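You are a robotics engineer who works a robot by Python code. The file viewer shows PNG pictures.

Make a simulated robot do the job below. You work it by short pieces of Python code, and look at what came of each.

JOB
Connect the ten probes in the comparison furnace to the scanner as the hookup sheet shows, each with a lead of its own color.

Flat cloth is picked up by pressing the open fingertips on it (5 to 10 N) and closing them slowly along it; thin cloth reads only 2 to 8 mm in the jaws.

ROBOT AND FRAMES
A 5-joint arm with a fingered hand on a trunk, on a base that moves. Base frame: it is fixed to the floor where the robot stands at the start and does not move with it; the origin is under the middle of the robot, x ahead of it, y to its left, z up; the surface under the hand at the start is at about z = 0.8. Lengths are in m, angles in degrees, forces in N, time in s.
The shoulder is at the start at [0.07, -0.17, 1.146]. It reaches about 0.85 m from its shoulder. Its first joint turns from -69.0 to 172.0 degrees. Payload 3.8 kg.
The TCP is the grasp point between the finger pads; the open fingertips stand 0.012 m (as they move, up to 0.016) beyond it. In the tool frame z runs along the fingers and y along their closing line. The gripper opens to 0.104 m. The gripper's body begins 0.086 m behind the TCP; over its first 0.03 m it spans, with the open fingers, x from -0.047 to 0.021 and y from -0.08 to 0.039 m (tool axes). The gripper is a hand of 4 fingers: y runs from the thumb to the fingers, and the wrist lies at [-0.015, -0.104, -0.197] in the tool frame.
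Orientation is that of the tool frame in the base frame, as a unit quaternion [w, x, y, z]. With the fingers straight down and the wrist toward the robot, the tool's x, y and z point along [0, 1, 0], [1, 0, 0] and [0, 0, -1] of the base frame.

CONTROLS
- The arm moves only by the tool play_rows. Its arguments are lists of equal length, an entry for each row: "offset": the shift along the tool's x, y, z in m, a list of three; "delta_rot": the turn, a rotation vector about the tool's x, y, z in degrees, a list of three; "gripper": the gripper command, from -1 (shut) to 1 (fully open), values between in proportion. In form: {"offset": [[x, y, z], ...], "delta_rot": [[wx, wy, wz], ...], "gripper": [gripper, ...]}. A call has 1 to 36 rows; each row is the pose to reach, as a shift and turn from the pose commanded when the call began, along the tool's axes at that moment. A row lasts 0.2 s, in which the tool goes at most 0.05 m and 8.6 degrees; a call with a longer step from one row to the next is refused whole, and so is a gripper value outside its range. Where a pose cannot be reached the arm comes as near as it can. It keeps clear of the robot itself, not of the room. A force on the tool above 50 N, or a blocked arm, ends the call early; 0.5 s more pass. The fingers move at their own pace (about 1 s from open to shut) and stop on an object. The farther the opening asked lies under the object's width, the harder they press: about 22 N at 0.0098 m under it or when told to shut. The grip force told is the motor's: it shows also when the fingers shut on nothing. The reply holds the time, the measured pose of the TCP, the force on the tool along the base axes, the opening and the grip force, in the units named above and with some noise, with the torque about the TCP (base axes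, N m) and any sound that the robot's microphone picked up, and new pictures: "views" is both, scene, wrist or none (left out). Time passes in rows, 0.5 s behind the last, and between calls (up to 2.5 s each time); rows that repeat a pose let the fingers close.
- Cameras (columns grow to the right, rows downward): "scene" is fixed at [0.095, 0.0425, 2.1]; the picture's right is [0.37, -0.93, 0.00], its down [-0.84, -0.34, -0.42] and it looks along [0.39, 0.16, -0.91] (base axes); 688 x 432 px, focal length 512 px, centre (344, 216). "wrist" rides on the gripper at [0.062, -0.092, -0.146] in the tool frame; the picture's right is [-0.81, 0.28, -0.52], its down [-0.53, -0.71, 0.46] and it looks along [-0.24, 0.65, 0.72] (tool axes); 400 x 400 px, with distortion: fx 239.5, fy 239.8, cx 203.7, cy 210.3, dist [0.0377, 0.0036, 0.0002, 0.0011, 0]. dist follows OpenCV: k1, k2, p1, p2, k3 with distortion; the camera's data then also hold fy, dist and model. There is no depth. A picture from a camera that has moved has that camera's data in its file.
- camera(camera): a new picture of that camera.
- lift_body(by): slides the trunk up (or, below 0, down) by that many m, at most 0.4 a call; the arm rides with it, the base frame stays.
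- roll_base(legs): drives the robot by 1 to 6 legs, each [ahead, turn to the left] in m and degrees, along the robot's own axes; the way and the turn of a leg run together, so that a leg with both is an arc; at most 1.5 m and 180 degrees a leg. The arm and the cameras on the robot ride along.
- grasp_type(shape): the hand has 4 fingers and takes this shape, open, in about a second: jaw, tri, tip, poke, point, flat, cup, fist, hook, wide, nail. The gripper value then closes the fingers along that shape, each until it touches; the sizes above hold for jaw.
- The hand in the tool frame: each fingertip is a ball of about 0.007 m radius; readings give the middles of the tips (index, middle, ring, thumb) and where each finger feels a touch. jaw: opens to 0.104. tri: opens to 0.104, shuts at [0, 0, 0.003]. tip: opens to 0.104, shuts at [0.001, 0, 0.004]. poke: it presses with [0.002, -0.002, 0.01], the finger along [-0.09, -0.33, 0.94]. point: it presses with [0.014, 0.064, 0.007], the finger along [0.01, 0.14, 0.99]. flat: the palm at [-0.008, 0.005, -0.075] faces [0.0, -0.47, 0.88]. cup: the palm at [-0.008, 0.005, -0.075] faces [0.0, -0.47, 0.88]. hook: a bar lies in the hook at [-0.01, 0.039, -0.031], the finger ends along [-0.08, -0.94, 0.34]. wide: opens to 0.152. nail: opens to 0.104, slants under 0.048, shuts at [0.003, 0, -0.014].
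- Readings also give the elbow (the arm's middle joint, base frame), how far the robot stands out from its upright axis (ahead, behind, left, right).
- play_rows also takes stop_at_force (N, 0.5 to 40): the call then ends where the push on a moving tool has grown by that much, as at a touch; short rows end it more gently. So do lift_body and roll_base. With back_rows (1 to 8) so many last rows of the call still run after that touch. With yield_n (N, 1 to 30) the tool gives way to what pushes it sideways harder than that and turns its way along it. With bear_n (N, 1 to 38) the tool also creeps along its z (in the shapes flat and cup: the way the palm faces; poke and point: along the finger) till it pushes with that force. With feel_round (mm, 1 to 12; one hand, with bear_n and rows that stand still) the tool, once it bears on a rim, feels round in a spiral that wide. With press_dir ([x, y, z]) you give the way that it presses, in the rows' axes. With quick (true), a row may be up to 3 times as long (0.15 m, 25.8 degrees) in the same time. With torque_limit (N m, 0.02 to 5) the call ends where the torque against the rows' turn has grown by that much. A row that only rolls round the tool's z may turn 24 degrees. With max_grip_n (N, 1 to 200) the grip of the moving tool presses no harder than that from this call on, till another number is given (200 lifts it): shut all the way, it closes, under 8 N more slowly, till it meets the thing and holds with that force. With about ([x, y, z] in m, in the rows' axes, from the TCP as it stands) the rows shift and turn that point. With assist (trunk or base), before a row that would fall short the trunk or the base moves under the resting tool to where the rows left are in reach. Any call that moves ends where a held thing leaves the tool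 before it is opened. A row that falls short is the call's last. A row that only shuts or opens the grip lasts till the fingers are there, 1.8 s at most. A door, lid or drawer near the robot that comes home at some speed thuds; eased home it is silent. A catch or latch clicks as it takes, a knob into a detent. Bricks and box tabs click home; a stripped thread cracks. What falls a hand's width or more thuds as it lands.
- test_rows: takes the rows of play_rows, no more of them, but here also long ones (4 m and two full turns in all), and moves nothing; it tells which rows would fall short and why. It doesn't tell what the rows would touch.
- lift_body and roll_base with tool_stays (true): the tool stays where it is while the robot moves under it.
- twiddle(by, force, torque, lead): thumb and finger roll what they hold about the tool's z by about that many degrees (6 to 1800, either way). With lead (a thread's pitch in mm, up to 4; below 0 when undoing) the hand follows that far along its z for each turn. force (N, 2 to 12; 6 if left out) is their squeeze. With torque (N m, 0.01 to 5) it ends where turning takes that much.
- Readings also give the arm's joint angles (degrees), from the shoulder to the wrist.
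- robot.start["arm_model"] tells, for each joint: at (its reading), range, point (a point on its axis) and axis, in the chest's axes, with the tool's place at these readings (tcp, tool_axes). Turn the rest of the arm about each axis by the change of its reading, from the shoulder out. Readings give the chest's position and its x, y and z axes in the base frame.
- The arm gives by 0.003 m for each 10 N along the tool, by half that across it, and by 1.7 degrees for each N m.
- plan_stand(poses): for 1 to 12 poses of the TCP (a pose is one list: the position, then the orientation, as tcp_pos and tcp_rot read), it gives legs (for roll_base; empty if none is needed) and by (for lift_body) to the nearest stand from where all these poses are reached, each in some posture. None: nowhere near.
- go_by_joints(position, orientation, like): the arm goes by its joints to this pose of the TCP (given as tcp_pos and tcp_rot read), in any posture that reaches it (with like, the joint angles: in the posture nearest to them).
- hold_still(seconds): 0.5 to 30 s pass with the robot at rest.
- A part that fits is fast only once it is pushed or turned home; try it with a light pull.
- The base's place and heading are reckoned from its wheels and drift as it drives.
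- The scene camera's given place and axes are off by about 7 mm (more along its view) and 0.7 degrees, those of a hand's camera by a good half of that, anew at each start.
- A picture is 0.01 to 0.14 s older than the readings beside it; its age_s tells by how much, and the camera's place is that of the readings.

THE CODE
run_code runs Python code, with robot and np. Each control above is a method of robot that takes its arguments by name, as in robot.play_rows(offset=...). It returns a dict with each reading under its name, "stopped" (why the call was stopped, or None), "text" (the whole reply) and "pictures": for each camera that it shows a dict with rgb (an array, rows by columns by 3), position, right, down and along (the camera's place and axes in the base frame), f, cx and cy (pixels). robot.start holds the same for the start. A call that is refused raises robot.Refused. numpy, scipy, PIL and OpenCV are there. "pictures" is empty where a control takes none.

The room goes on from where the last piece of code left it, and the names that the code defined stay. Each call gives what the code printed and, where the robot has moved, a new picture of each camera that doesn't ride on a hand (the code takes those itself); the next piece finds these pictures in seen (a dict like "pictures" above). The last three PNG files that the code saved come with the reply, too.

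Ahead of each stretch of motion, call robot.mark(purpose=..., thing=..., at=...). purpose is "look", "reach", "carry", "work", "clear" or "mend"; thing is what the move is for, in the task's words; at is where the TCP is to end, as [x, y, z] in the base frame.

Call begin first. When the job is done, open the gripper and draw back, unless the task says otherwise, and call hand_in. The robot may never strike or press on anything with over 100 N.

Request:
begin()

```text
The code runs in /workdir/runs/start0.
clock: 0.0
tcp_pos: [0.5276, -0.1475, 0.9031]
tcp_rot: [-0.004, 0.704, 0.711, 0.005]
wrist_force: [-0.3, 0.1, 0.7]
ft_torque: [-0.02, -0.01, 0.01]
grip_width: 0.1036
finger_force: 0.1
shape: jaw
fingertips: [[0.0064, 0.0573, 0.0032], [-0.0104, 0.0592, 0.0044], [-0.0277, 0.0594, -0.0004], [0.0, -0.0585, 0.0018]]
joint angles: [27.6, -0.9, 0.0, 128.5, 0.0, -117.5, -0.1]
elbow: [0.2532, -0.1636, 0.8596]
trunk travel left (down, up): [-0.598, 0.342]
robot x, y, heading: [0.0004, 0.0008, 0.0]
stands out: [0.604, 0.271, 0.309, 0.309]
chest position: [0.0285, 0.0005, 1.15]
chest axes: [[0.9997, 0.0, -0.0249], [0.0, 1.0, -0.0001], [0.0249, 0.0001, 0.9997]]
at 0 s; pictures: scene
```

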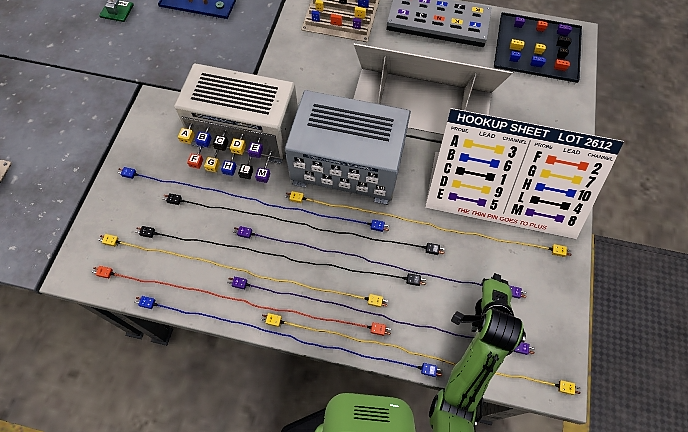

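```python
from PIL import Image
import cv2, json
s=robot.start
print({k:v for k,v in s.items() if k not in('pictures','text')})
p=s['pictures']['scene']
print({k:v for k,v in p.items() if k!='rgb'})
im=Image.fromarray(p['rgb'])
im.resize((688*3,432*3),Image.LANCZOS).save('a.png')
im.crop((160,50,420,220)).resize((260*6,170*6),Image.LANCZOS).save('b.png')
r=robot.camera(camera='wrist')
w=r['pictures']['wrist']; print({k:v for k,v in w.items() if k!='rgb'})
Image.fromarray(w['rgb']).resize((1200,1200),Image.LANCZOS).save('c.png')
```

```text
{'stopped': None, 'clock': 0.0, 'tcp_pos': [0.5276, -0.1475, 0.9031], 'tcp_rot': [-0.004, 0.704, 0.711, 0.005], 'wrist_force': [-0.3, 0.1, 0.7], 'ft_torque': [-0.02, -0.01, 0.01], 'grip_width': 0.1036, 'finger_force': 0.1, 'shape': 'jaw', 'fingertips': [[0.0064, 0.0573, 0.0032], [-0.0104, 0.0592, 0.0044], [-0.0277, 0.0594, -0.0004], [0.0, -0.0585, 0.0018]], 'joint angles': [27.6, -0.9, 0.0, 128.5, 0.0, -117.5, -0.1], 'elbow': [0.2532, -0.1636, 0.8596], 'trunk travel left (down, up)': [-0.598, 0.342], 'robot x, y, heading': [0.0004, 0.0008, 0.0], 'stands out': [0.604, 0.271, 0.309, 0.309], 'chest position': [0.0285, 0.0005, 1.15], 'chest axes': [[0.9997, 0.0, -0.0249], [0.0, 1.0, -0.0001], [0.0249, 0.0001, 0.9997]], 'arm_model': {'at': [27.63, -0.94, 0.0, 128.46, 0.0, -117.53, -0.13], 'range': [[-66.0, 170.0], [-23.0, 147.0], [0.0, 0.0], [2.0, 144.0], [0.0, 0.0], [-115.0, 115.0], [-172.0, 172.0]], 'point': [[0.0415, -0.1005, -0.003], [0.0415, -0.1697, -0.003], [0.091, -0.168, -0.0921], [0.2323, -0.1641, -0.2854], [0.2944, -0.1646, -0.2129], [0.3681, -0.1666, -0.0348], [0.4034, -0.1657, -0.077]], 'axis': [[0.0, -1.0, -0.0001], [-0.8742, 0.0, -0.4857], [0.0, 0.0, 0.0], [0.008, -0.9999, -0.0144], [0.0, 0.0, 0.0], [0.008, -0.9999, -0.0144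], [0.6425, 0.0161, -0.7661]], 'slides': [False, False, False, False, False, False, False], 'tcp': [0.4825, -0.148, -0.2262], 'tool_axes': [[-0.0098, 0.9999, 0.0129], [0.9986, 0.0091, 0.0521], [0.052, 0.0134, -0.9986]]}}
{'position': array([0.095 , 0.0425, 2.1   ]), 'right': array([ 0.3732, -0.9277,  0.    ]), 'down': array([-0.8431, -0.3392, -0.4173]), 'along': array([ 0.3872,  0.1558, -0.9088]), 'f': 512.5, 'cx': 344.0, 'cy': 216.0, 'age_s': 0.03}
{'position': array([ 0.4339, -0.0889,  1.049 ]), 'right': array([ 0.2809, -0.8147,  0.5072]), 'down': array([-0.707 , -0.5331, -0.4646]), 'along': array([ 0.649 , -0.2281, -0.7259]), 'f': 239.5, 'cx': 203.7, 'cy': 210.3, 'fy': 239.8, 'dist': array([0.0377, 0.0036, 0.0002, 0.0011, 0.    ]), 'model': 'radial', 'age_s': 0.05}
at 0 s; pictures: b.png, c.png
```

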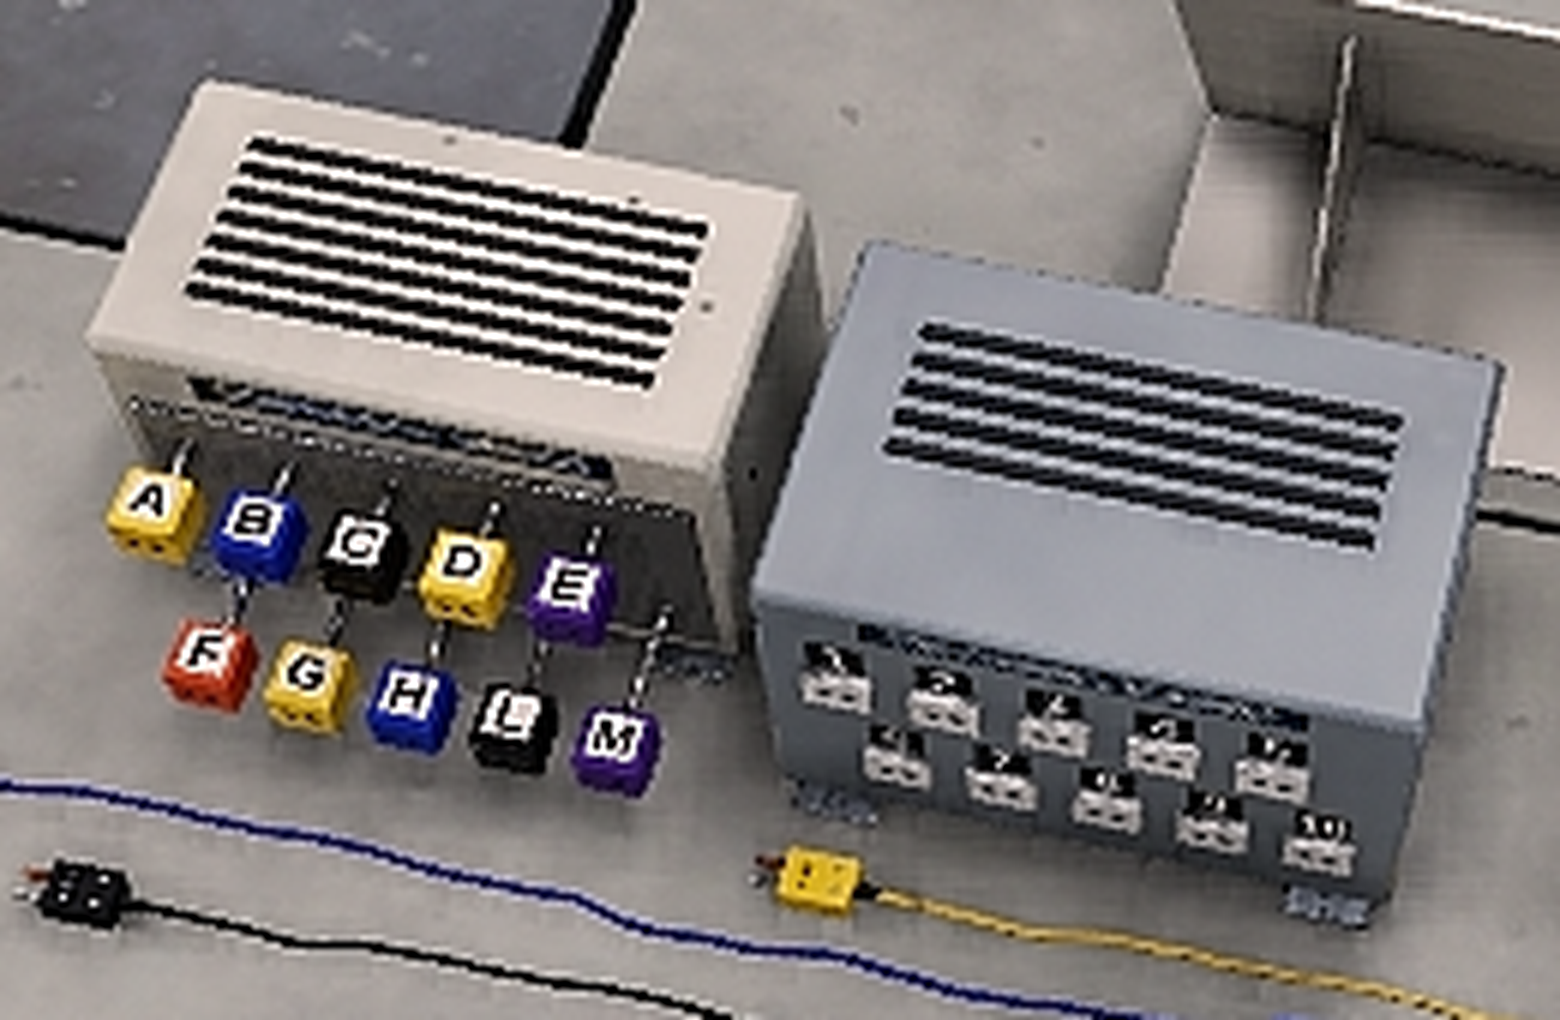

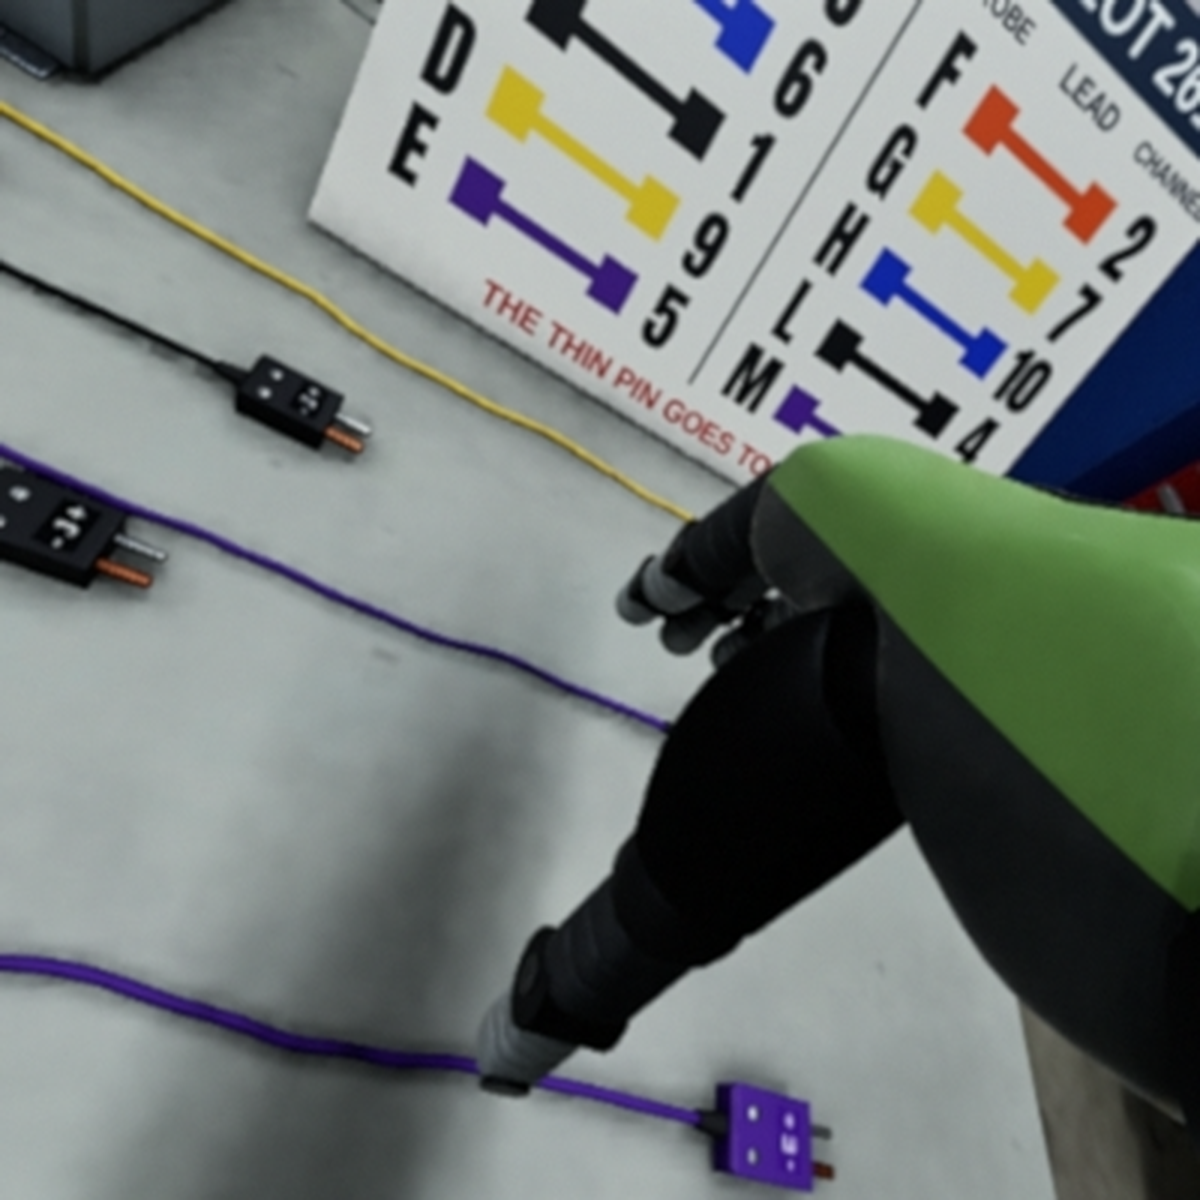

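View /workdir/runs/start0/a.png

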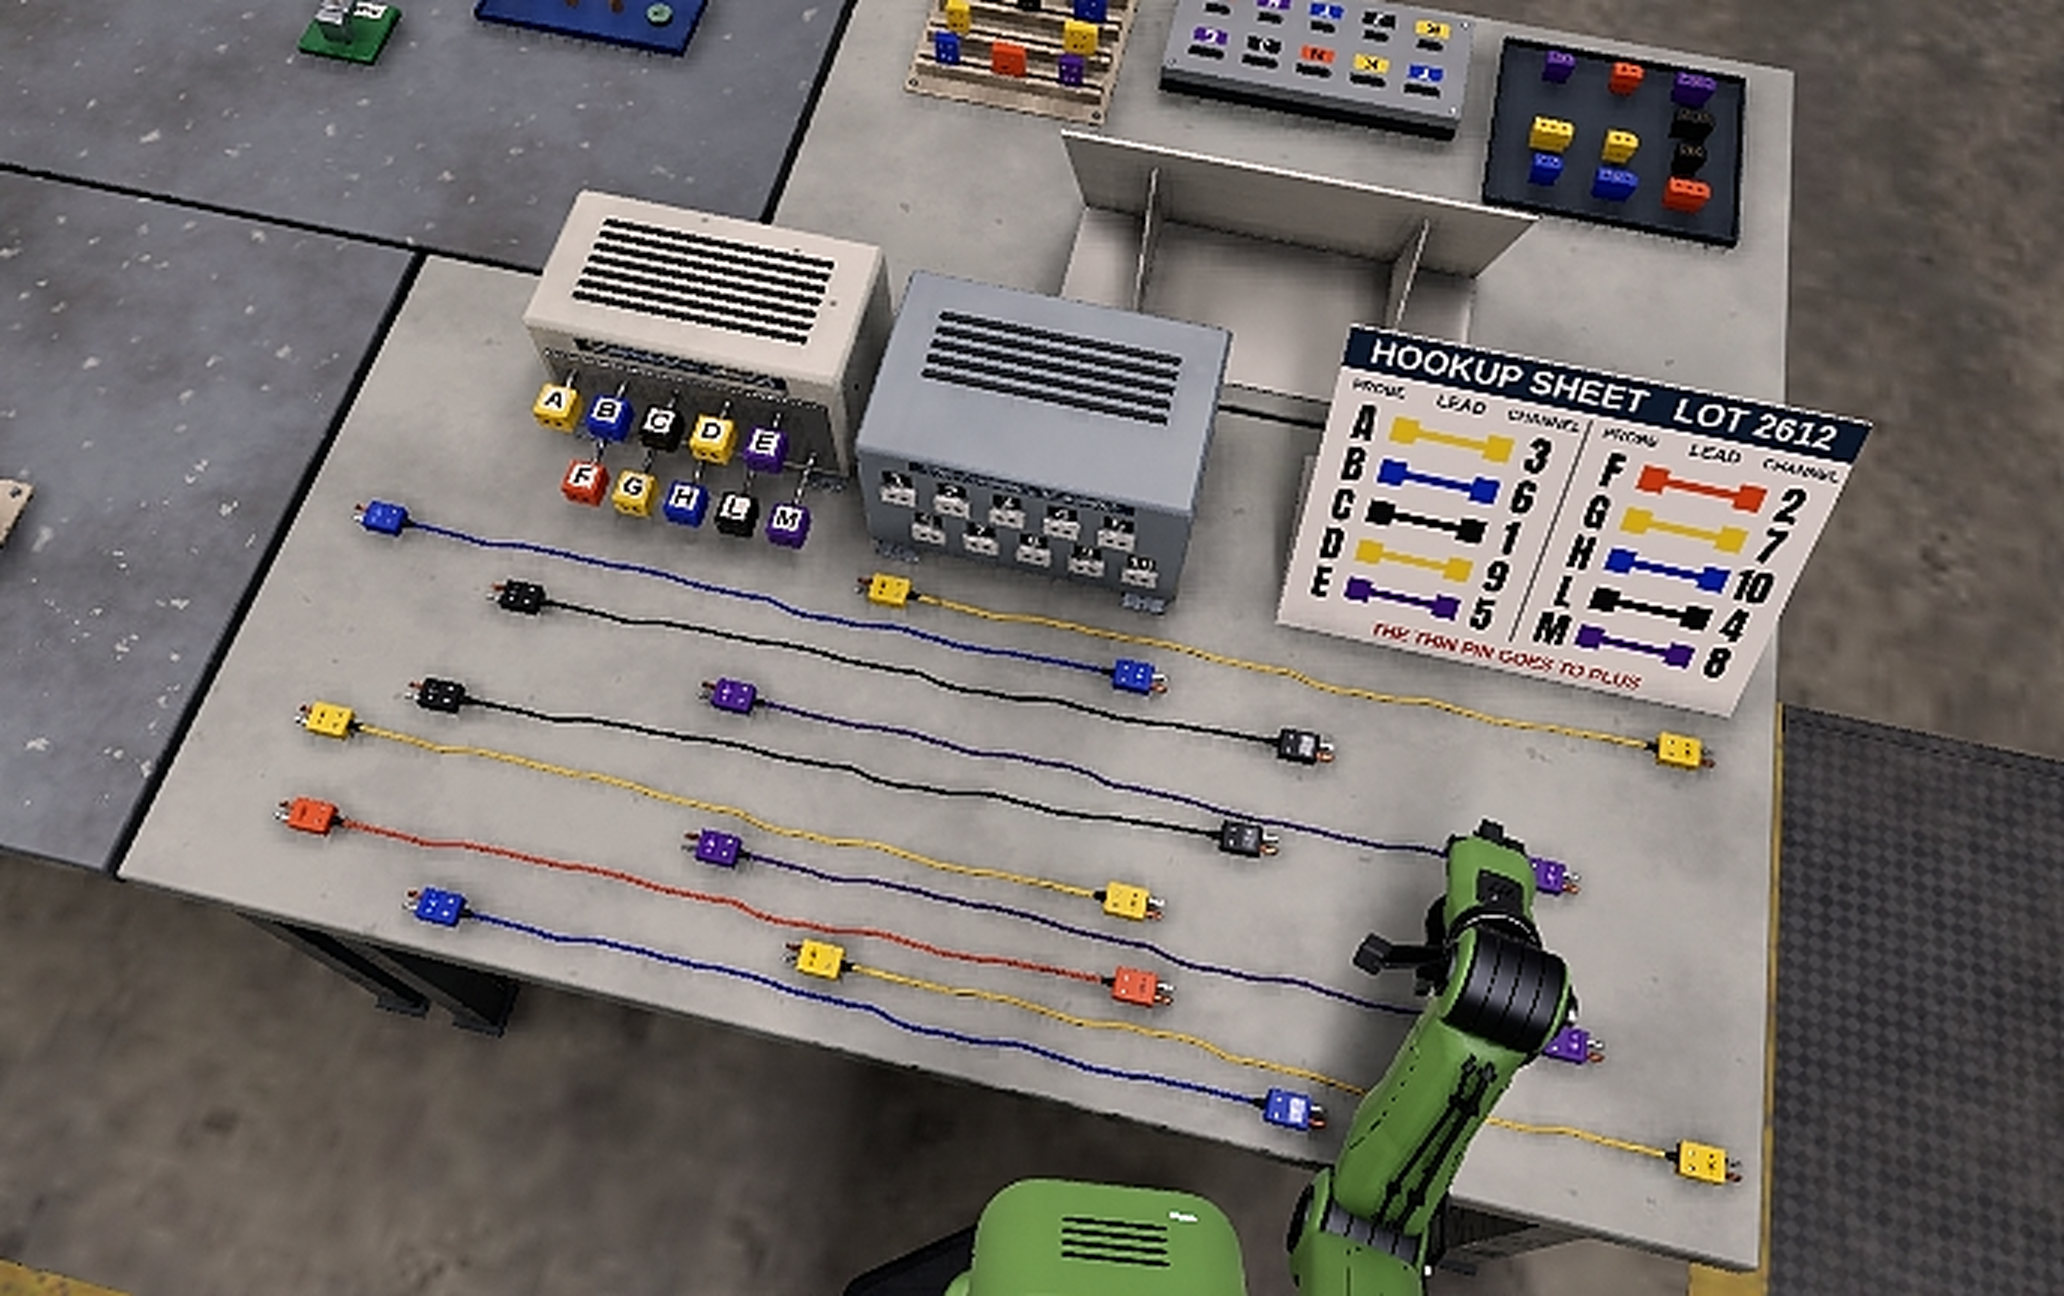

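```python
ims=[robot.camera(camera='scene')['pictures']['scene']['rgb'].astype(float) for i in range(12)]
print(np.std(ims,axis=0).mean())
S0=np.mean(ims,axis=0)
SC=p
def sray(u,v,c=None):
    c=c or SC
    d=c['along']+c['right']*(u-c['cx'])/c['f']+c['down']*(v-c['cy'])/c['f']
    return d
def s2w(u,v,z,c=None):
    c=c or SC
    d=sray(u,v,c); return c['position']+d*(z-c['position'][2])/d[2]
def w2s(P,c=None):
    c=c or SC
    d=np.asarray(P)-c['position']; z=d@c['along']
    return np.stack([c['cx']+c['f']*(d@c['right'])/z,c['cy']+c['f']*(d@c['down'])/z],-1)
pl={'b1':[(385,518),(1133,676)],'y1':[(889,590),(1680,749)],'k1':[(522,597),(1299,746)],'p1':[(735,695),(1548,876)],'k2':[(441,694),(1242,838)],'y2':[(330,720),(1127,900)],'p2':[(718,848),(1568,1044)],'r':[(312,816),(1136,986)],'y3':[(820,959),(1702,1162)],'b2':[(441,907),(1288,1109)]}
for k,v in pl.items():
    a,b=[s2w(u/3-1/3,w_/3-1/3,0.808) for u,w_ in v]
    print(k,a.round(3),b.round(3),np.linalg.norm(a-b).round(3))
for n,(u,v) in {'tableFL':(119,877),'tableFR':(1760,1268),'tableBL':(428,255),'scanR':(1175,612),'scanL':(875,548),'furnR':(845,490),'sheetL':(1279,622),'sheetR':(1731,716)}.items():
    print(n,s2w(u/3,v/3,0.8).round(3))
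def crop(img,box,sc,name=None):
    im=Image.fromarray(np.clip(img,0,255).astype(np.uint8)).crop(box)
    im=im.resize((im.width*sc,im.height*sc),Image.BICUBIC)
    if name: im.save(name)
    return im
crop(S0,(170,110,290,190),12,'a.png')
crop(S0,(280,140,400,215),12,'b.png')
sheet=Image.new('RGB',(5*300,4*240))
i=0
for k,v in pl.items():
    for j,(u,w_) in enumerate(v):
        sheet.paste(crop(S0,(u//3-15,w_//3-12,u//3+15,w_//3+12),10),((i%5)*300,((i//5)*2+j)*240))
    i+=1
sheet.save('c.png')
```

```text
0.7033257585820164
b1 [0.541 0.894 0.808] [0.654 0.169 0.808] 0.734
y1 [0.652 0.413 0.808] [ 0.771 -0.312  0.808] 0.734
k1 [0.516 0.729 0.808] [0.646 0.006 0.808] 0.734
p1 [0.501 0.499 0.808] [ 0.611 -0.23   0.808] 0.738
k2 [0.402 0.748 0.808] [0.545 0.026 0.808] 0.736
y2 [0.342 0.828 0.808] [0.455 0.1   0.808] 0.737
p2 [0.366 0.448 0.808] [ 0.477 -0.281  0.808] 0.737
r [0.258 0.793 0.808] [0.389 0.067 0.808] 0.737
y3 [0.31  0.323 0.808] [ 0.426 -0.403  0.808] 0.735
b2 [0.23  0.645 0.808] [ 0.341 -0.082  0.808] 0.735
tableFL [0.149 0.921 0.8  ]
tableFR [ 0.365 -0.465  0.8  ]
tableBL [0.834 1.026 0.8  ]
scanR [0.734 0.155 0.8  ]
scanL [0.691 0.444 0.8  ]
furnR [0.738 0.498 0.8  ]
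sheetL [0.76  0.061 0.8  ]
sheetR [ 0.823 -0.351  0.8  ]
at 0 s; pictures: a.png, b.png, c.png
```

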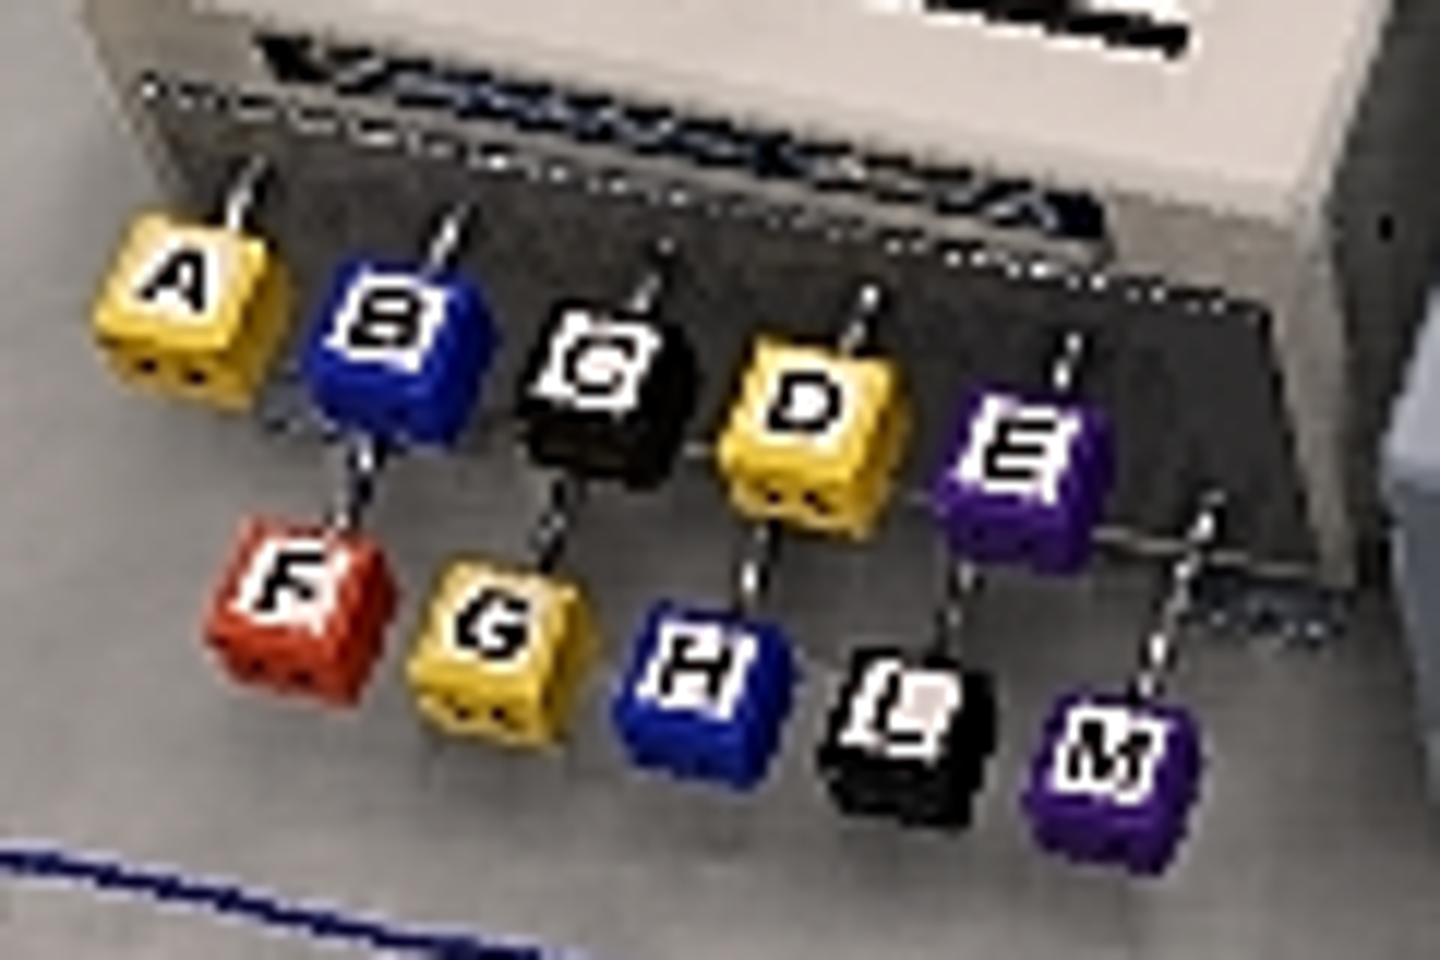

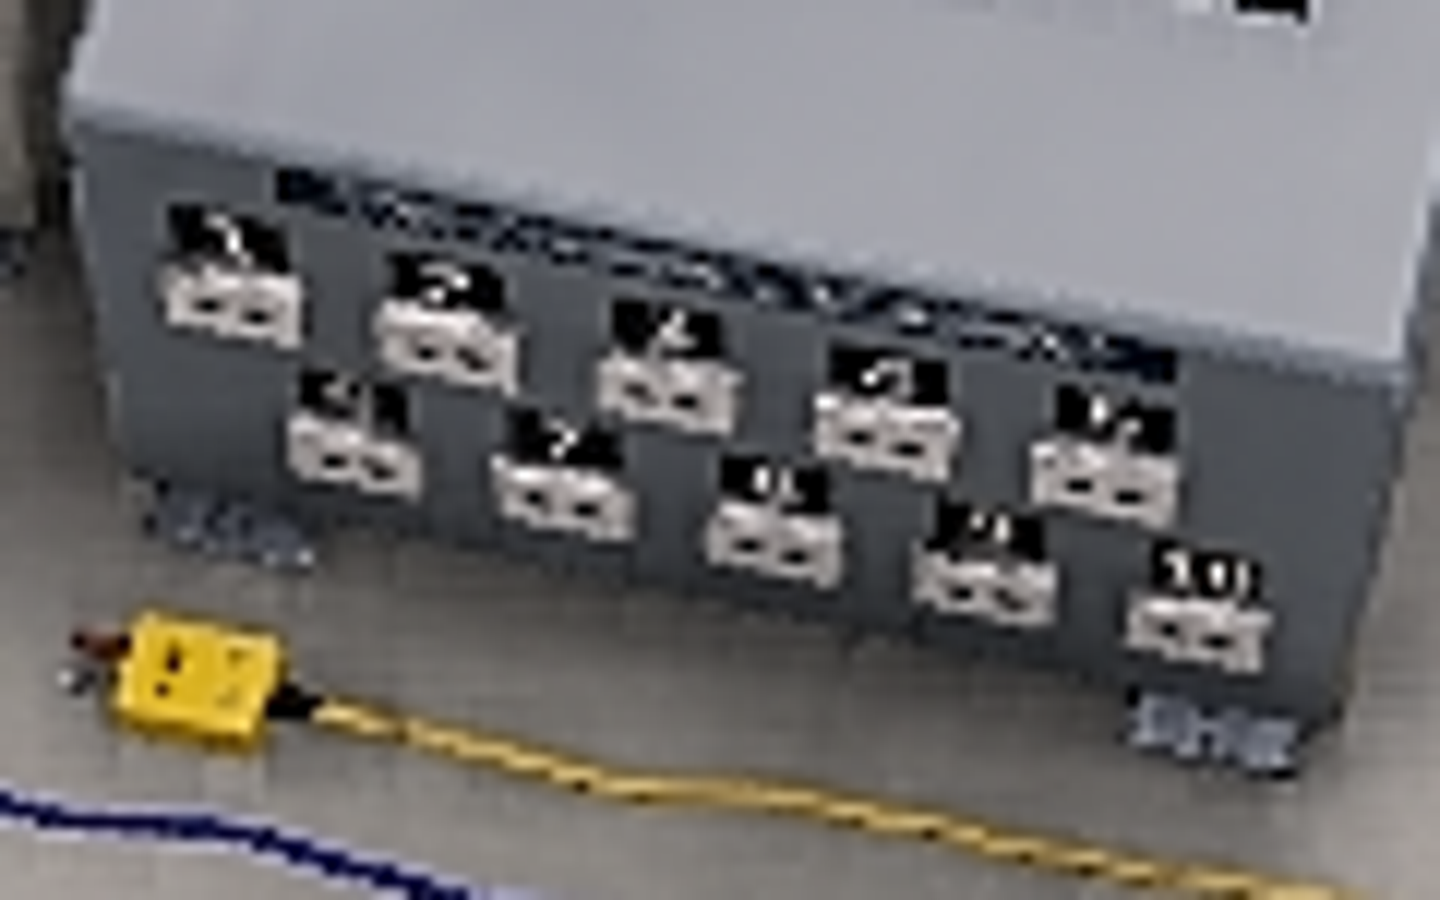

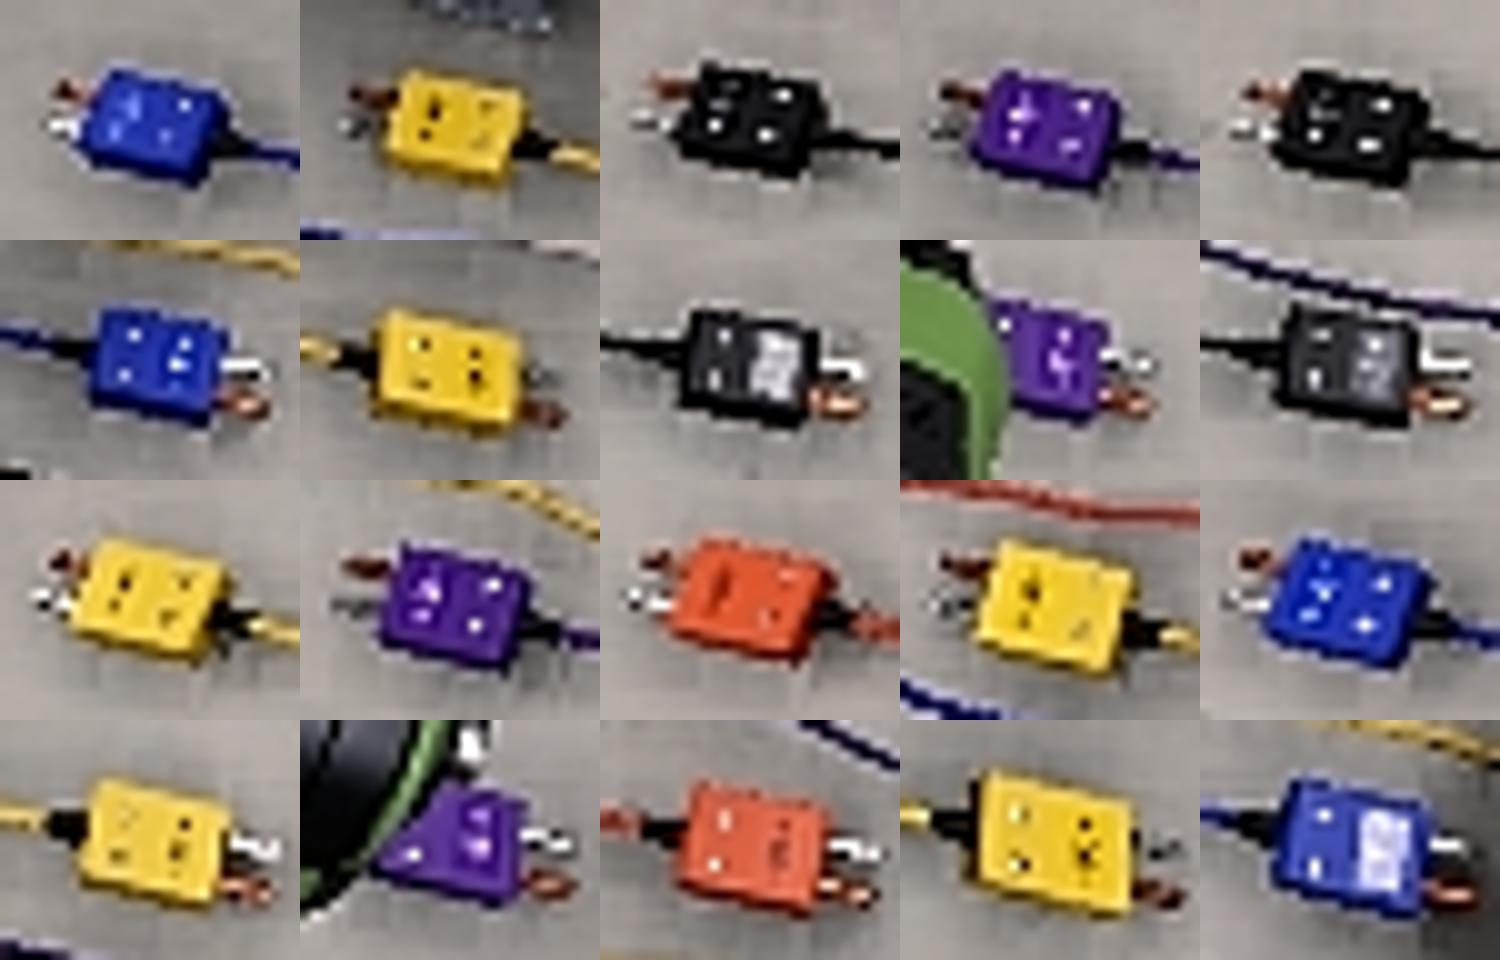

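```python
from scipy.spatial.transform import Rotation as Rot
from scipy.optimize import least_squares
np.set_printoptions(precision=4,suppress=True,linewidth=160)
TH=np.radians(8.9)
RT=Rot.from_euler('z',TH).as_matrix()
def toT(P): return np.asarray(P)@RT
def frT(P): return np.asarray(P)@RT.T
def px(x,y,box,sc): return (box[0]+(x+.5)/sc-.5, box[1]+(y+.5)/sc-.5)
def s2X(u,v,X):
    d=toT(sray(u,v)); o=toT(SC['position']); return o+d*(X-o[0])/d[0]
bx=(280,140)
print('scan bottom R',toT(s2w(*px(1335,725,bx,12),0.8)),'L',toT(s2w(*px(120,478,bx,12),0.8)))
for X in (0.75,0.76):
    print(X,'top L',s2X(*px(68,110,bx,12),X),'top R',s2X(*px(1405,375,bx,12),X),'bot',s2X(*px(1335,725,bx,12),X),s2X(*px(120,478,bx,12),X))
sk={1:(232,308),2:(447,352),3:(663,395),4:(885,440),5:(1105,488),6:(355,462),7:(563,500),8:(772,546),9:(985,595),10:(1193,633)}
for k,v in sk.items(): print(k,s2X(*px(*v,bx,12),0.752))
bx=(170,110)
print('furn bottom R',toT(s2w(*px(1350,590,bx,12),0.8)))
for X in (0.80,0.81):
    print(X,'top R',s2X(*px(1320,210,bx,12),X),'bot',s2X(*px(1350,590,bx,12),X),'E root',s2X(*px(1075,335,bx,12),X),'M root',s2X(*px(1215,495,bx,12),X),'A root',s2X(*px(258,160,bx,12),X))
for k,v in pl.items():
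    a,b=[toT(s2w(u/3-1/3,w_/3-1/3,0.81)) for u,w_ in v]
    print(k,a.round(3),b.round(3))
print(toT(s2w(119/3,877/3,.8)),toT(s2w(1760/3,1268/3,.8)))
print(robot.start['text'])
```

```text
scan bottom R [0.7607 0.0439 0.8   ] L [0.76   0.3411 0.8   ]
0.75 top L [0.75   0.3313 0.984 ] top R [0.75   0.0427 0.9847] bot [0.75   0.0437 0.821 ] [0.75   0.3363 0.8198]
0.76 top L [0.76   0.336  0.9668] top R [0.76   0.0429 0.9675] bot [0.76   0.0439 0.8013] [0.76   0.3411 0.8001]
1 [0.752 0.302 0.909]
2 [0.752  0.2525 0.9088]
3 [0.752  0.2031 0.9091]
4 [0.752  0.1527 0.909 ]
5 [0.752  0.1029 0.9075]
6 [0.752  0.2775 0.8481]
7 [0.752  0.2278 0.8503]
8 [0.752  0.1783 0.8486]
9 [0.752 0.128 0.846]
10 [0.752  0.0794 0.8481]
furn bottom R [0.8218 0.3812 0.8   ]
0.8 top R [0.8    0.3588 1.0002] bot [0.8    0.3705 0.8393] E root [0.8    0.4245 0.9297] M root [0.8    0.3996 0.8711] A root [0.8    0.6173 0.9353]
0.81 top R [0.81   0.3635 0.9845] bot [0.81   0.3754 0.8212] E root [0.81   0.4301 0.913 ] M root [0.81   0.4049 0.8536] A root [0.81   0.6258 0.9187]
b1 [0.672 0.799 0.81 ] [0.672 0.065 0.81 ]
y1 [0.707 0.306 0.81 ] [ 0.712 -0.427  0.81 ]
k1 [0.622 0.64  0.81 ] [ 0.638 -0.093  0.81 ]
p1 [0.572 0.415 0.81 ] [ 0.567 -0.322  0.81 ]
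k2 [0.512 0.676 0.81 ] [ 0.542 -0.058  0.81 ]
y2 [0.466 0.764 0.81 ] [0.465 0.029 0.81 ]
p2 [0.43  0.385 0.81 ] [ 0.427 -0.351  0.81 ]
r [0.377 0.742 0.81 ] [0.394 0.007 0.81 ]
y3 [0.356 0.271 0.81 ] [ 0.358 -0.463  0.81 ]
b2 [0.326 0.6   0.81 ] [ 0.324 -0.133  0.81 ]
[0.2893 0.887  0.8   ] [ 0.289  -0.5156  0.8   ]
clock: 0.0
tcp_pos: [0.5276, -0.1475, 0.9031]
tcp_rot: [-0.004, 0.704, 0.711, 0.005]
wrist_force: [-0.3, 0.1, 0.7]
ft_torque: [-0.02, -0.01, 0.01]
grip_width: 0.1036
finger_force: 0.1
shape: jaw
fingertips: [[0.0064, 0.0573, 0.0032], [-0.0104, 0.0592, 0.0044], [-0.0277, 0.0594, -0.0004], [0.0, -0.0585, 0.0018]]
joint angles: [27.6, -0.9, 0.0, 128.5, 0.0, -117.5, -0.1]
elbow: [0.2532, -0.1636, 0.8596]
trunk travel left (down, up): [-0.598, 0.342]
robot x, y, heading: [0.0004, 0.0008, 0.0]
stands out: [0.604, 0.271, 0.309, 0.309]
chest position: [0.0285, 0.0005, 1.15]
chest axes: [[0.9997, 0.0, -0.0249], [0.0, 1.0, -0.0001], [0.0249, 0.0001, 0.9997]]
at 0 s; pictures: none, as the robot has not moved
```

```python
AM=robot.start['arm_model']
JI=[0,1,3,5,6]
AX=np.array(AM['axis'])[JI]; AX/=np.linalg.norm(AX,axis=1)[:,None]
PT=np.array(AM['point'])[JI]; Q0=np.array(AM['at'])[JI]; RG=np.array(AM['range'])[JI]
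def ortho(M):
    u,_,vt=np.linalg.svd(M); return u@vt
T0p=np.array(AM['tcp']); T0R=ortho(np.array(AM['tool_axes']).T)
def rod(a,t):
    K=np.array([[0,-a[2],a[1]],[a[2],0,-a[0]],[-a[1],a[0],0]]); return np.eye(3)+np.sin(t)*K+(1-np.cos(t))*K@K
def fkc(q,full=False):
    R=np.eye(3); t=np.zeros(3); pts=[]; axs=[]
    for i in range(5):
        pts.append(R@PT[i]+t); axs.append(R@AX[i])
        Ri=rod(AX[i],np.radians(q[i]-Q0[i])); t=t+R@(PT[i]-Ri@PT[i]); R=R@Ri
    if full: return R@T0p+t,R@T0R,np.array(pts),np.array(axs)
    return R@T0p+t,R@T0R
print('roll axis in tool',T0R.T@AX[4],'wrist',T0R.T@(PT[3]-T0p),T0R.T@(PT[4]-T0p))
print('L1',np.linalg.norm(PT[2]-PT[1]),'L2',np.linalg.norm(PT[3]-PT[2]))
def q2R(q): return Rot.from_quat([q[1],q[2],q[3],q[0]]).as_matrix()
def R2q(R):
    q=Rot.from_matrix(R).as_quat(); return [float(q[3]),float(q[0]),float(q[1]),float(q[2])]
for n,(u,v) in {'leg':(163,338),'leg2':(136,333),'legR':(487,423),'base1':(283,428),'base2':(292,416),'base3':(324,408)}.items(): print(n,toT(s2w(u,v,0.0)),toT(s2w(u,v,0.25)))
r=robot.test_rows(offset=[[0.02*i,0,0] for i in range(1,6)],delta_rot=[[0,0,0]]*5,gripper=[1]*5); print(r['text']); print(r.keys())
r=robot.test_rows(offset=[[-0.02*i,0,-0.0] for i in range(1,6)],delta_rot=[[0,0,0]]*5,gripper=[1]*5); print(r['text'])
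crop(S0,(60,290,560,432),4,'a.png')
```

```text
roll axis in tool [-0.0001  0.6018  0.7986] wrist [-0.015  -0.1044 -0.1973] [-0.015  -0.0714 -0.1533]
L1 0.3408603232997352 L2 0.28504078655518755
leg [0.3428 0.8384 0.    ] [0.3139 0.7418 0.25  ]
leg2 [0.337  0.9532 0.    ] [0.3088 0.843  0.25  ]
legR [ 0.3184 -0.4805  0.    ] [ 0.2925 -0.42    0.25  ]
base1 [0.1268 0.2706 0.    ] [0.1237 0.2417 0.25  ]
base2 [0.1754 0.2487 0.    ] [0.1665 0.2224 0.25  ]
base3 [0.2308 0.1364 0.    ] [0.2153 0.1234 0.25  ]
would fall short: row 1, 2, 3, 4, 5 (row 1: joint 4 at its end (1 is at the shoulder); short by 0.017 m and 0.0 degrees; no clear posture reaches the last pose from here; with assist the robot looks for a place from which the rows are in reach)
fingertips at the last pose, as now bent (base frame): [[0.583, -0.041, 0.902], [0.584, -0.058, 0.901], [0.584, -0.075, 0.904], [0.466, -0.048, 0.902]]
dict_keys(['stopped', 'text', 'would fall short', 'fingertips at the last pose, as now bent (base frame)', 'pictures'])
would fall short: row 1, 2, 3, 4, 5 (row 1: joint 4 at its end (1 is at the shoulder); short by 0.017 m and 0.0 degrees; no clear posture reaches the last pose from here; it does with the tool turned by [-15.0, 0.0, 0.0] degrees about the base axes; with assist the robot looks for a place from which the rows are in reach)
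fingertips at the last pose, as now bent (base frame): [[0.584, -0.241, 0.899], [0.586, -0.258, 0.898], [0.586, -0.275, 0.902], [0.467, -0.248, 0.9]]
at 0 s; pictures: scene, a.png
```

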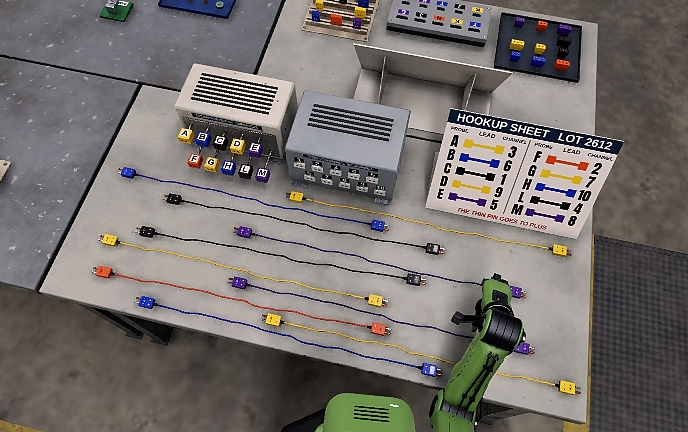

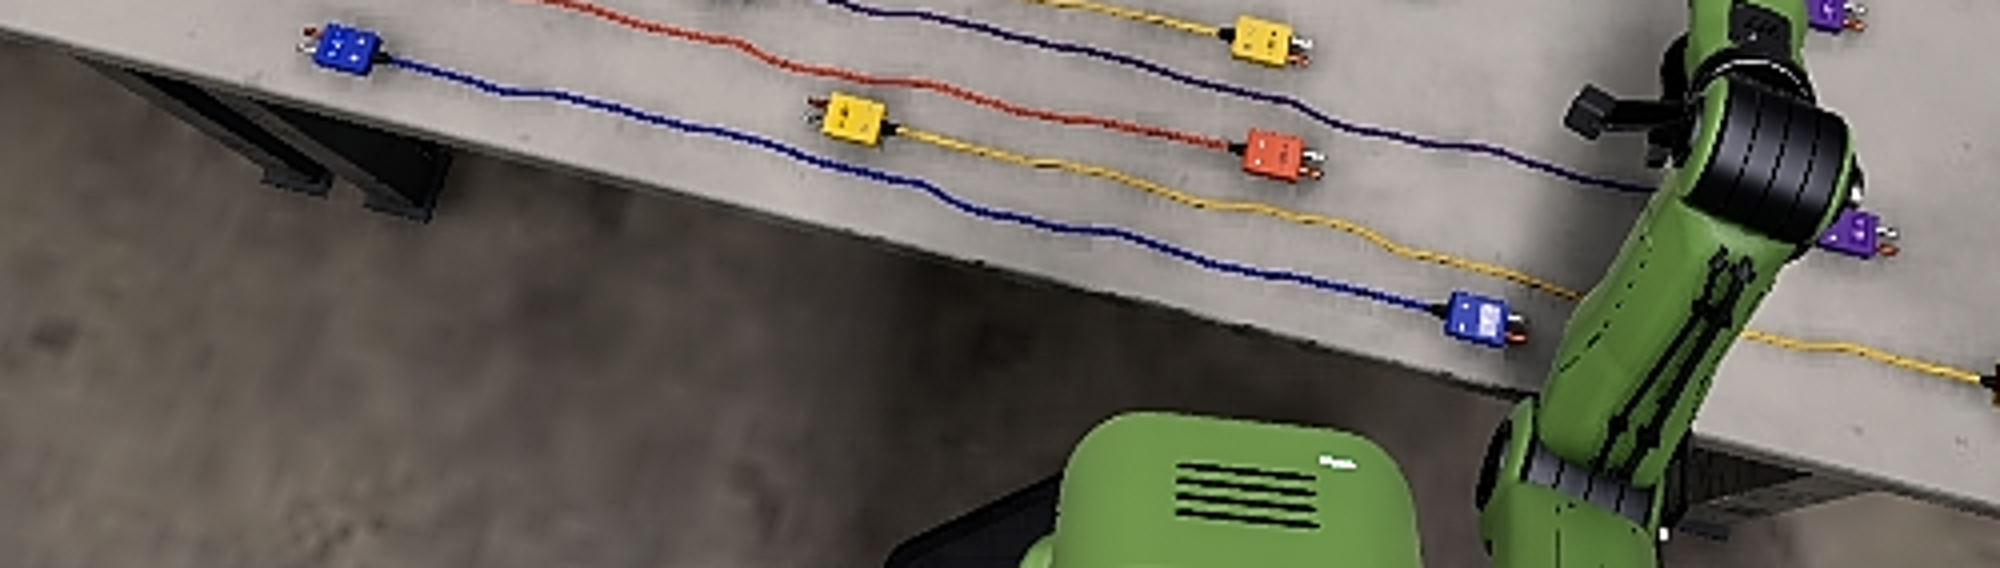

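```python
r=robot.camera(camera='wrist'); print(r['text']); 
CH=np.array(s['chest axes']).T
pp,RR=fkc(Q0); print(CH@pp+s['chest position'], s['tcp_pos']); print(CH@RR); print(q2R(s['tcp_rot']))
def toolR(d,phi,typ):
    # d: horizontal pin direction; fingers lean toward the pins by phi
    d=np.asarray(d,float); Z=np.array([0,0,1.]); f=np.radians(phi)
    z=d*np.sin(f)-Z*np.cos(f); x=(d*np.cos(f)+Z*np.sin(f))*(1 if typ==1 else -1)
    return np.stack([x,np.cross(z,x),z],1)
def poseB(pT,RTl): return list(map(float,frT(pT)))+R2q(RT@RTl)
for typ in (1,2):
  for phi in (15,30,45):
    for nm,P,d in (('scan',[0.73,0.2,0.85],[1,0,0]),('probe',[0.70,0.5,0.85],[1,0,0]),('L',[0.5,0.68,0.81],[0,1,0]),('R',[0.5,0,0.81],[0,-1,0])):
        r=robot.plan_stand(poses=[poseB(P,toolR(d,phi,typ))]); print(typ,phi,nm,r['text'].replace('\n',' | ')[:200])
```

```text
taken
[ 0.5052 -0.1475  0.9119] [0.5276, -0.1475, 0.9031]
[[-0.0095  0.9996  0.0271]
 [ 0.9999  0.0091  0.0133]
 [ 0.013   0.0272 -0.9996]]
[[-0.0099  1.      0.0014]
 [ 0.9999  0.0099  0.0127]
 [ 0.0127  0.0015 -0.9999]]
1 15 scan legs: [[0.0, -90.0], [-0.525, 0.0], [0.0, 120.0]] | by: 0.0
1 15 probe legs: None | by: None
1 15 L legs: [[0.0, -77.5], [-0.6915, 0.0], [0.0, 92.5]] | by: 0.1
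1 15 R legs: None | by: None
1 30 scan legs: None | by: None
1 30 probe legs: None | by: None
1 30 L legs: [[0.0, -63.4], [-0.5031, 0.0], [0.0, 93.4]] | by: -0.1
1 30 R legs: None | by: None
1 45 scan legs: [[0.0, 81.9], [0.5303, 0.0], [0.0, -51.9]] | by: 0.0
1 45 probe legs: [[0.0, -79.7], [-0.8385, 0.0], [0.0, 109.7]] | by: -0.1
1 45 L legs: [[0.0, -56.3], [-0.2704, 0.0], [0.0, 116.3]] | by: -0.1
1 45 R legs: None | by: None
2 15 scan legs: [[0.075, 0.0], [0.0, 60.0]] | by: -0.1
2 15 probe legs: [[0.15, 0.0], [0.0, 90.0]] | by: 0.0
2 15 L legs: [[0.0, -90.0], [-0.525, 0.0], [0.0, 150.0]] | by: -0.1
2 15 R legs: [[0.0, -76.0], [-0.3092, 0.0], [0.0, 76.0]] | by: 0.0
2 30 scan legs: [[0.0, 45.0], [0.1061, 0.0], [0.0, 15.0]] | by: 0.0
2 30 probe legs: [[0.0, 26.6], [0.1677, 0.0], [0.0, 33.4]] | by: 0.0
2 30 L legs: [[0.0, -84.3], [-0.7537, 0.0], [0.0, 114.3]] | by: -0.2
2 30 R legs: None | by: None
2 45 scan legs: [[0.075, 0.0], [0.0, 60.0]] | by: -0.1
2 45 probe legs: [[0.0, 63.4], [0.1677, 0.0], [0.0, -3.4]] | by: 0.1
2 45 L legs: [[0.0, 71.6], [0.2372, 0.0], [0.0, 18.4]] | by: -0.2
2 45 R legs: None | by: None
at 0 s; pictures: scene
```

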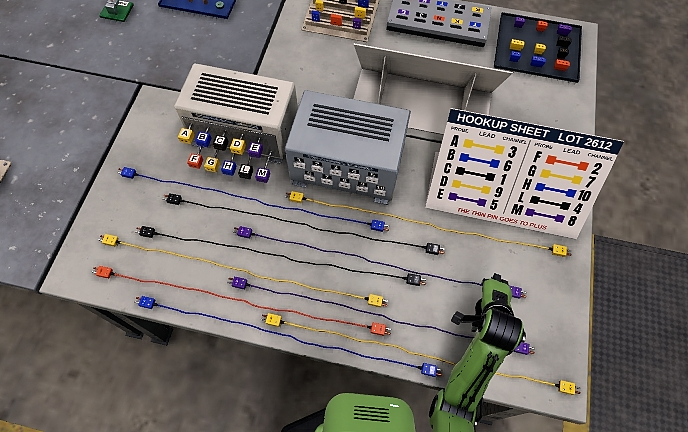

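```python
print('wrist housing',s2w(1505/3,990/3,1.12),'cam',s2w(1372/3,955/3,1.06),'elbow',s2w(1400/3,1190/3,0.86))
L1,L2=0.3409,0.2850
WT=np.array([-0.015,-0.1044,-0.1973]); AT=np.array([0,0.6018,0.7986])
SH=np.array([0.07,-0.1697,1.146])
aU,aF=np.radians(4.95),np.radians(-5.96)
def ik_pos(D):
    # D: wrist minus shoulder in the robot's axes (...,3)
    r2=(D**2).sum(-1); c=(r2-L1**2-L2**2)/(2*L1*L2)
    with np.errstate(invalid='ignore'):
        g=np.arccos(c); f=g+aU; q4=f-aF
        A=L1*np.sin(aU)+L2*np.sin(f); B=L1*np.cos(aU)+L2*np.cos(f)
        q2=np.arcsin(-D[...,1]/B)
    q1=np.arctan2(D[...,0],-D[...,2])-np.arctan2(A,B*np.cos(q2))
    e1=np.stack([np.cos(q1),0*q1,np.sin(q1)],-1)
    e2=np.stack([np.sin(q1)*np.cos(q2),-np.sin(q2),-np.cos(q1)*np.cos(q2)],-1)
    n=np.cross(e2,e1)*-1
    return q1,q2,q4,e1,e2,n
HS=np.linspace(-0.3,0.33,127)
def ik_all(P,R,base):
    bx_,by_,ps=base; Rb=Rot.from_euler('z',ps,degrees=True).as_matrix()
    W=Rb.T@(np.asarray(P)+R@WT-np.array([bx_,by_,0])); Rl=Rb.T@R; a=Rl@AT
    D=W-SH-np.outer(HS,[0,0,1])
    q1,q2,q4,e1,e2,n=ik_pos(D); res=n@a
    out=[]
    for i in np.nonzero(res[:-1]*res[1:]<=0)[0]:
        i=i if abs(res[i])<abs(res[i+1]) else i+1
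        q6=np.arctan2(a@e1[i],a@e2[i])-q4[i]; q6=(q6+np.pi)%(2*np.pi)-np.pi
        xx=Rl[:,0]; q7=np.arctan2(np.cross(n[i],xx)@a,n[i]@xx)
        el=SH+[0,0,HS[i]]+L1*(np.sin(aU)*e1[i]+np.cos(aU)*e2[i])
        out.append((HS[i],np.degrees([q1[i],q2[i],q4[i],q6,q7]),Rb@el+[bx_,by_,0]))
    return out
def okq(q,el,m=3):
    return np.all(q>RG[:,0]+m) and np.all(q<RG[:,1]-m) and q[2]>25 and (el[2]>0.92 or el[0]<0.2)
print(ik_all([0.5052,-0.1475,0.9119],q2R(s['tcp_rot']),(0,0,0))[:2])
import matplotlib; matplotlib.use('Agg'); import matplotlib.pyplot as plt
def fmap(P,R,bx_,ax,title):
    ys=np.arange(-0.7,0.71,0.025); ps=np.arange(-90,121,3); M=np.full((len(ps),len(ys)),np.nan)
    for i,a in enumerate(ps):
        for j,y in enumerate(ys):
            for h,q,el in ik_all(P,R,(bx_,y,a)):
                if okq(q,el): M[i,j]=h
    ax.imshow(M,origin='lower',extent=(-.7125,.7125,-91.5,121.5),aspect='auto',vmin=-.2,vmax=.33,cmap='jet'); ax.set_title(title,fontsize=9); ax.grid()
fig,axs=plt.subplots(4,5,figsize=(20,13))
for row,(typ,phi) in enumerate(((1,10),(1,35),(2,30),(2,50))):
    for col,(nm,P,d) in enumerate((('ins',[0.72,0,0.87],[1,0,0]),('L.65',[0.65,0,0.81],[0,1,0]),('L.36',[0.36,0,0.81],[0,1,0]),('R.65',[0.65,0,0.81],[0,-1,0]),('R.36',[0.36,0,0.81],[0,-1,0]))):
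        fmap(P,toolR(d,phi,typ),0.04,axs[row,col],f'{typ} {phi} {nm}')
plt.tight_layout(); plt.savefig('a.png',dpi=90); plt.close()
```

```text
wrist housing [ 0.4027 -0.1581  1.12  ] cam [ 0.4109 -0.0802  1.06  ] elbow [ 0.3056 -0.1757  0.86  ]
[(np.float64(-0.16499999999999998), array([  57.846 ,   -0.9891,  122.5722, -143.334 ,    0.3372]), array([ 0.3731, -0.1638,  0.8252])), (np.float64(0.09000000000000002), array([  15.6569,   -0.9902,  122.6271, -101.2055,   -0.3751]), array([ 0.19  , -0.1638,  0.917 ]))]
Traceback (most recent call last):
  File "code6", line 36, in <module>
    import matplotlib; matplotlib.use('Agg'); import matplotlib.pyplot as plt
    ^^^^^^^^^^^^^^^^^
ModuleNotFoundError: No module named 'matplotlib'
at 0 s; pictures: none, as the robot has not moved
```

```python
from PIL import ImageDraw
def fmap(P,R,bx_,title):
    ys=np.arange(-0.7,0.71,0.025); ps=np.arange(-90,121,3); M=np.full((len(ps),len(ys)),np.nan)
    for i,a in enumerate(ps):
        for j,y in enumerate(ys):
            for h,q,el in ik_all(P,R,(bx_,y,a)):
                if okq(q,el): M[i,j]=h
    g=np.clip((np.nan_to_num(M)+.2)/.53*255,0,255).astype(np.uint8); c=cv2.applyColorMap(g,cv2.COLORMAP_JET)[...,::-1].copy(); c[np.isnan(M)]=255
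    im=Image.fromarray(c[::-1]).resize((len(ys)*7,len(ps)*4),Image.NEAREST); d=ImageDraw.Draw(im)
    for y in np.arange(-.6,.61,.2):
        X=(y+.7125)/.025*7; d.line([X,0,X,im.height],fill=(150,150,150)); d.text((X+2,im.height-12),f'{y:.1f}',fill=0)
    for a in range(-90,121,30):
        Y=(121.5-a)/3*4; d.line([0,Y,im.width,Y],fill=(150,150,150)); d.text((2,Y),str(a),fill=0)
    d.text((150,8),title,fill=(200,0,0)); d.rectangle([0,0,im.width-1,im.height-1],outline=0)
    return im
big=Image.new('RGB',(5*399,4*284))
for row,(typ,phi) in enumerate(((1,10),(1,35),(2,30),(2,50))):
    for col,(nm,P,d) in enumerate((('ins',[0.72,0,0.87],[1,0,0]),('L.65',[0.65,0,0.81],[0,1,0]),('L.36',[0.36,0,0.81],[0,1,0]),('R.65',[0.65,0,0.81],[0,-1,0]),('R.36',[0.36,0,0.81],[0,-1,0]))):
        big.paste(fmap(P,toolR(d,phi,typ),0.04,f'{typ} {phi} {nm}'),(col*399,row*284))
big.save('a.png')
```

```text
at 0 s; pictures: a.png
```

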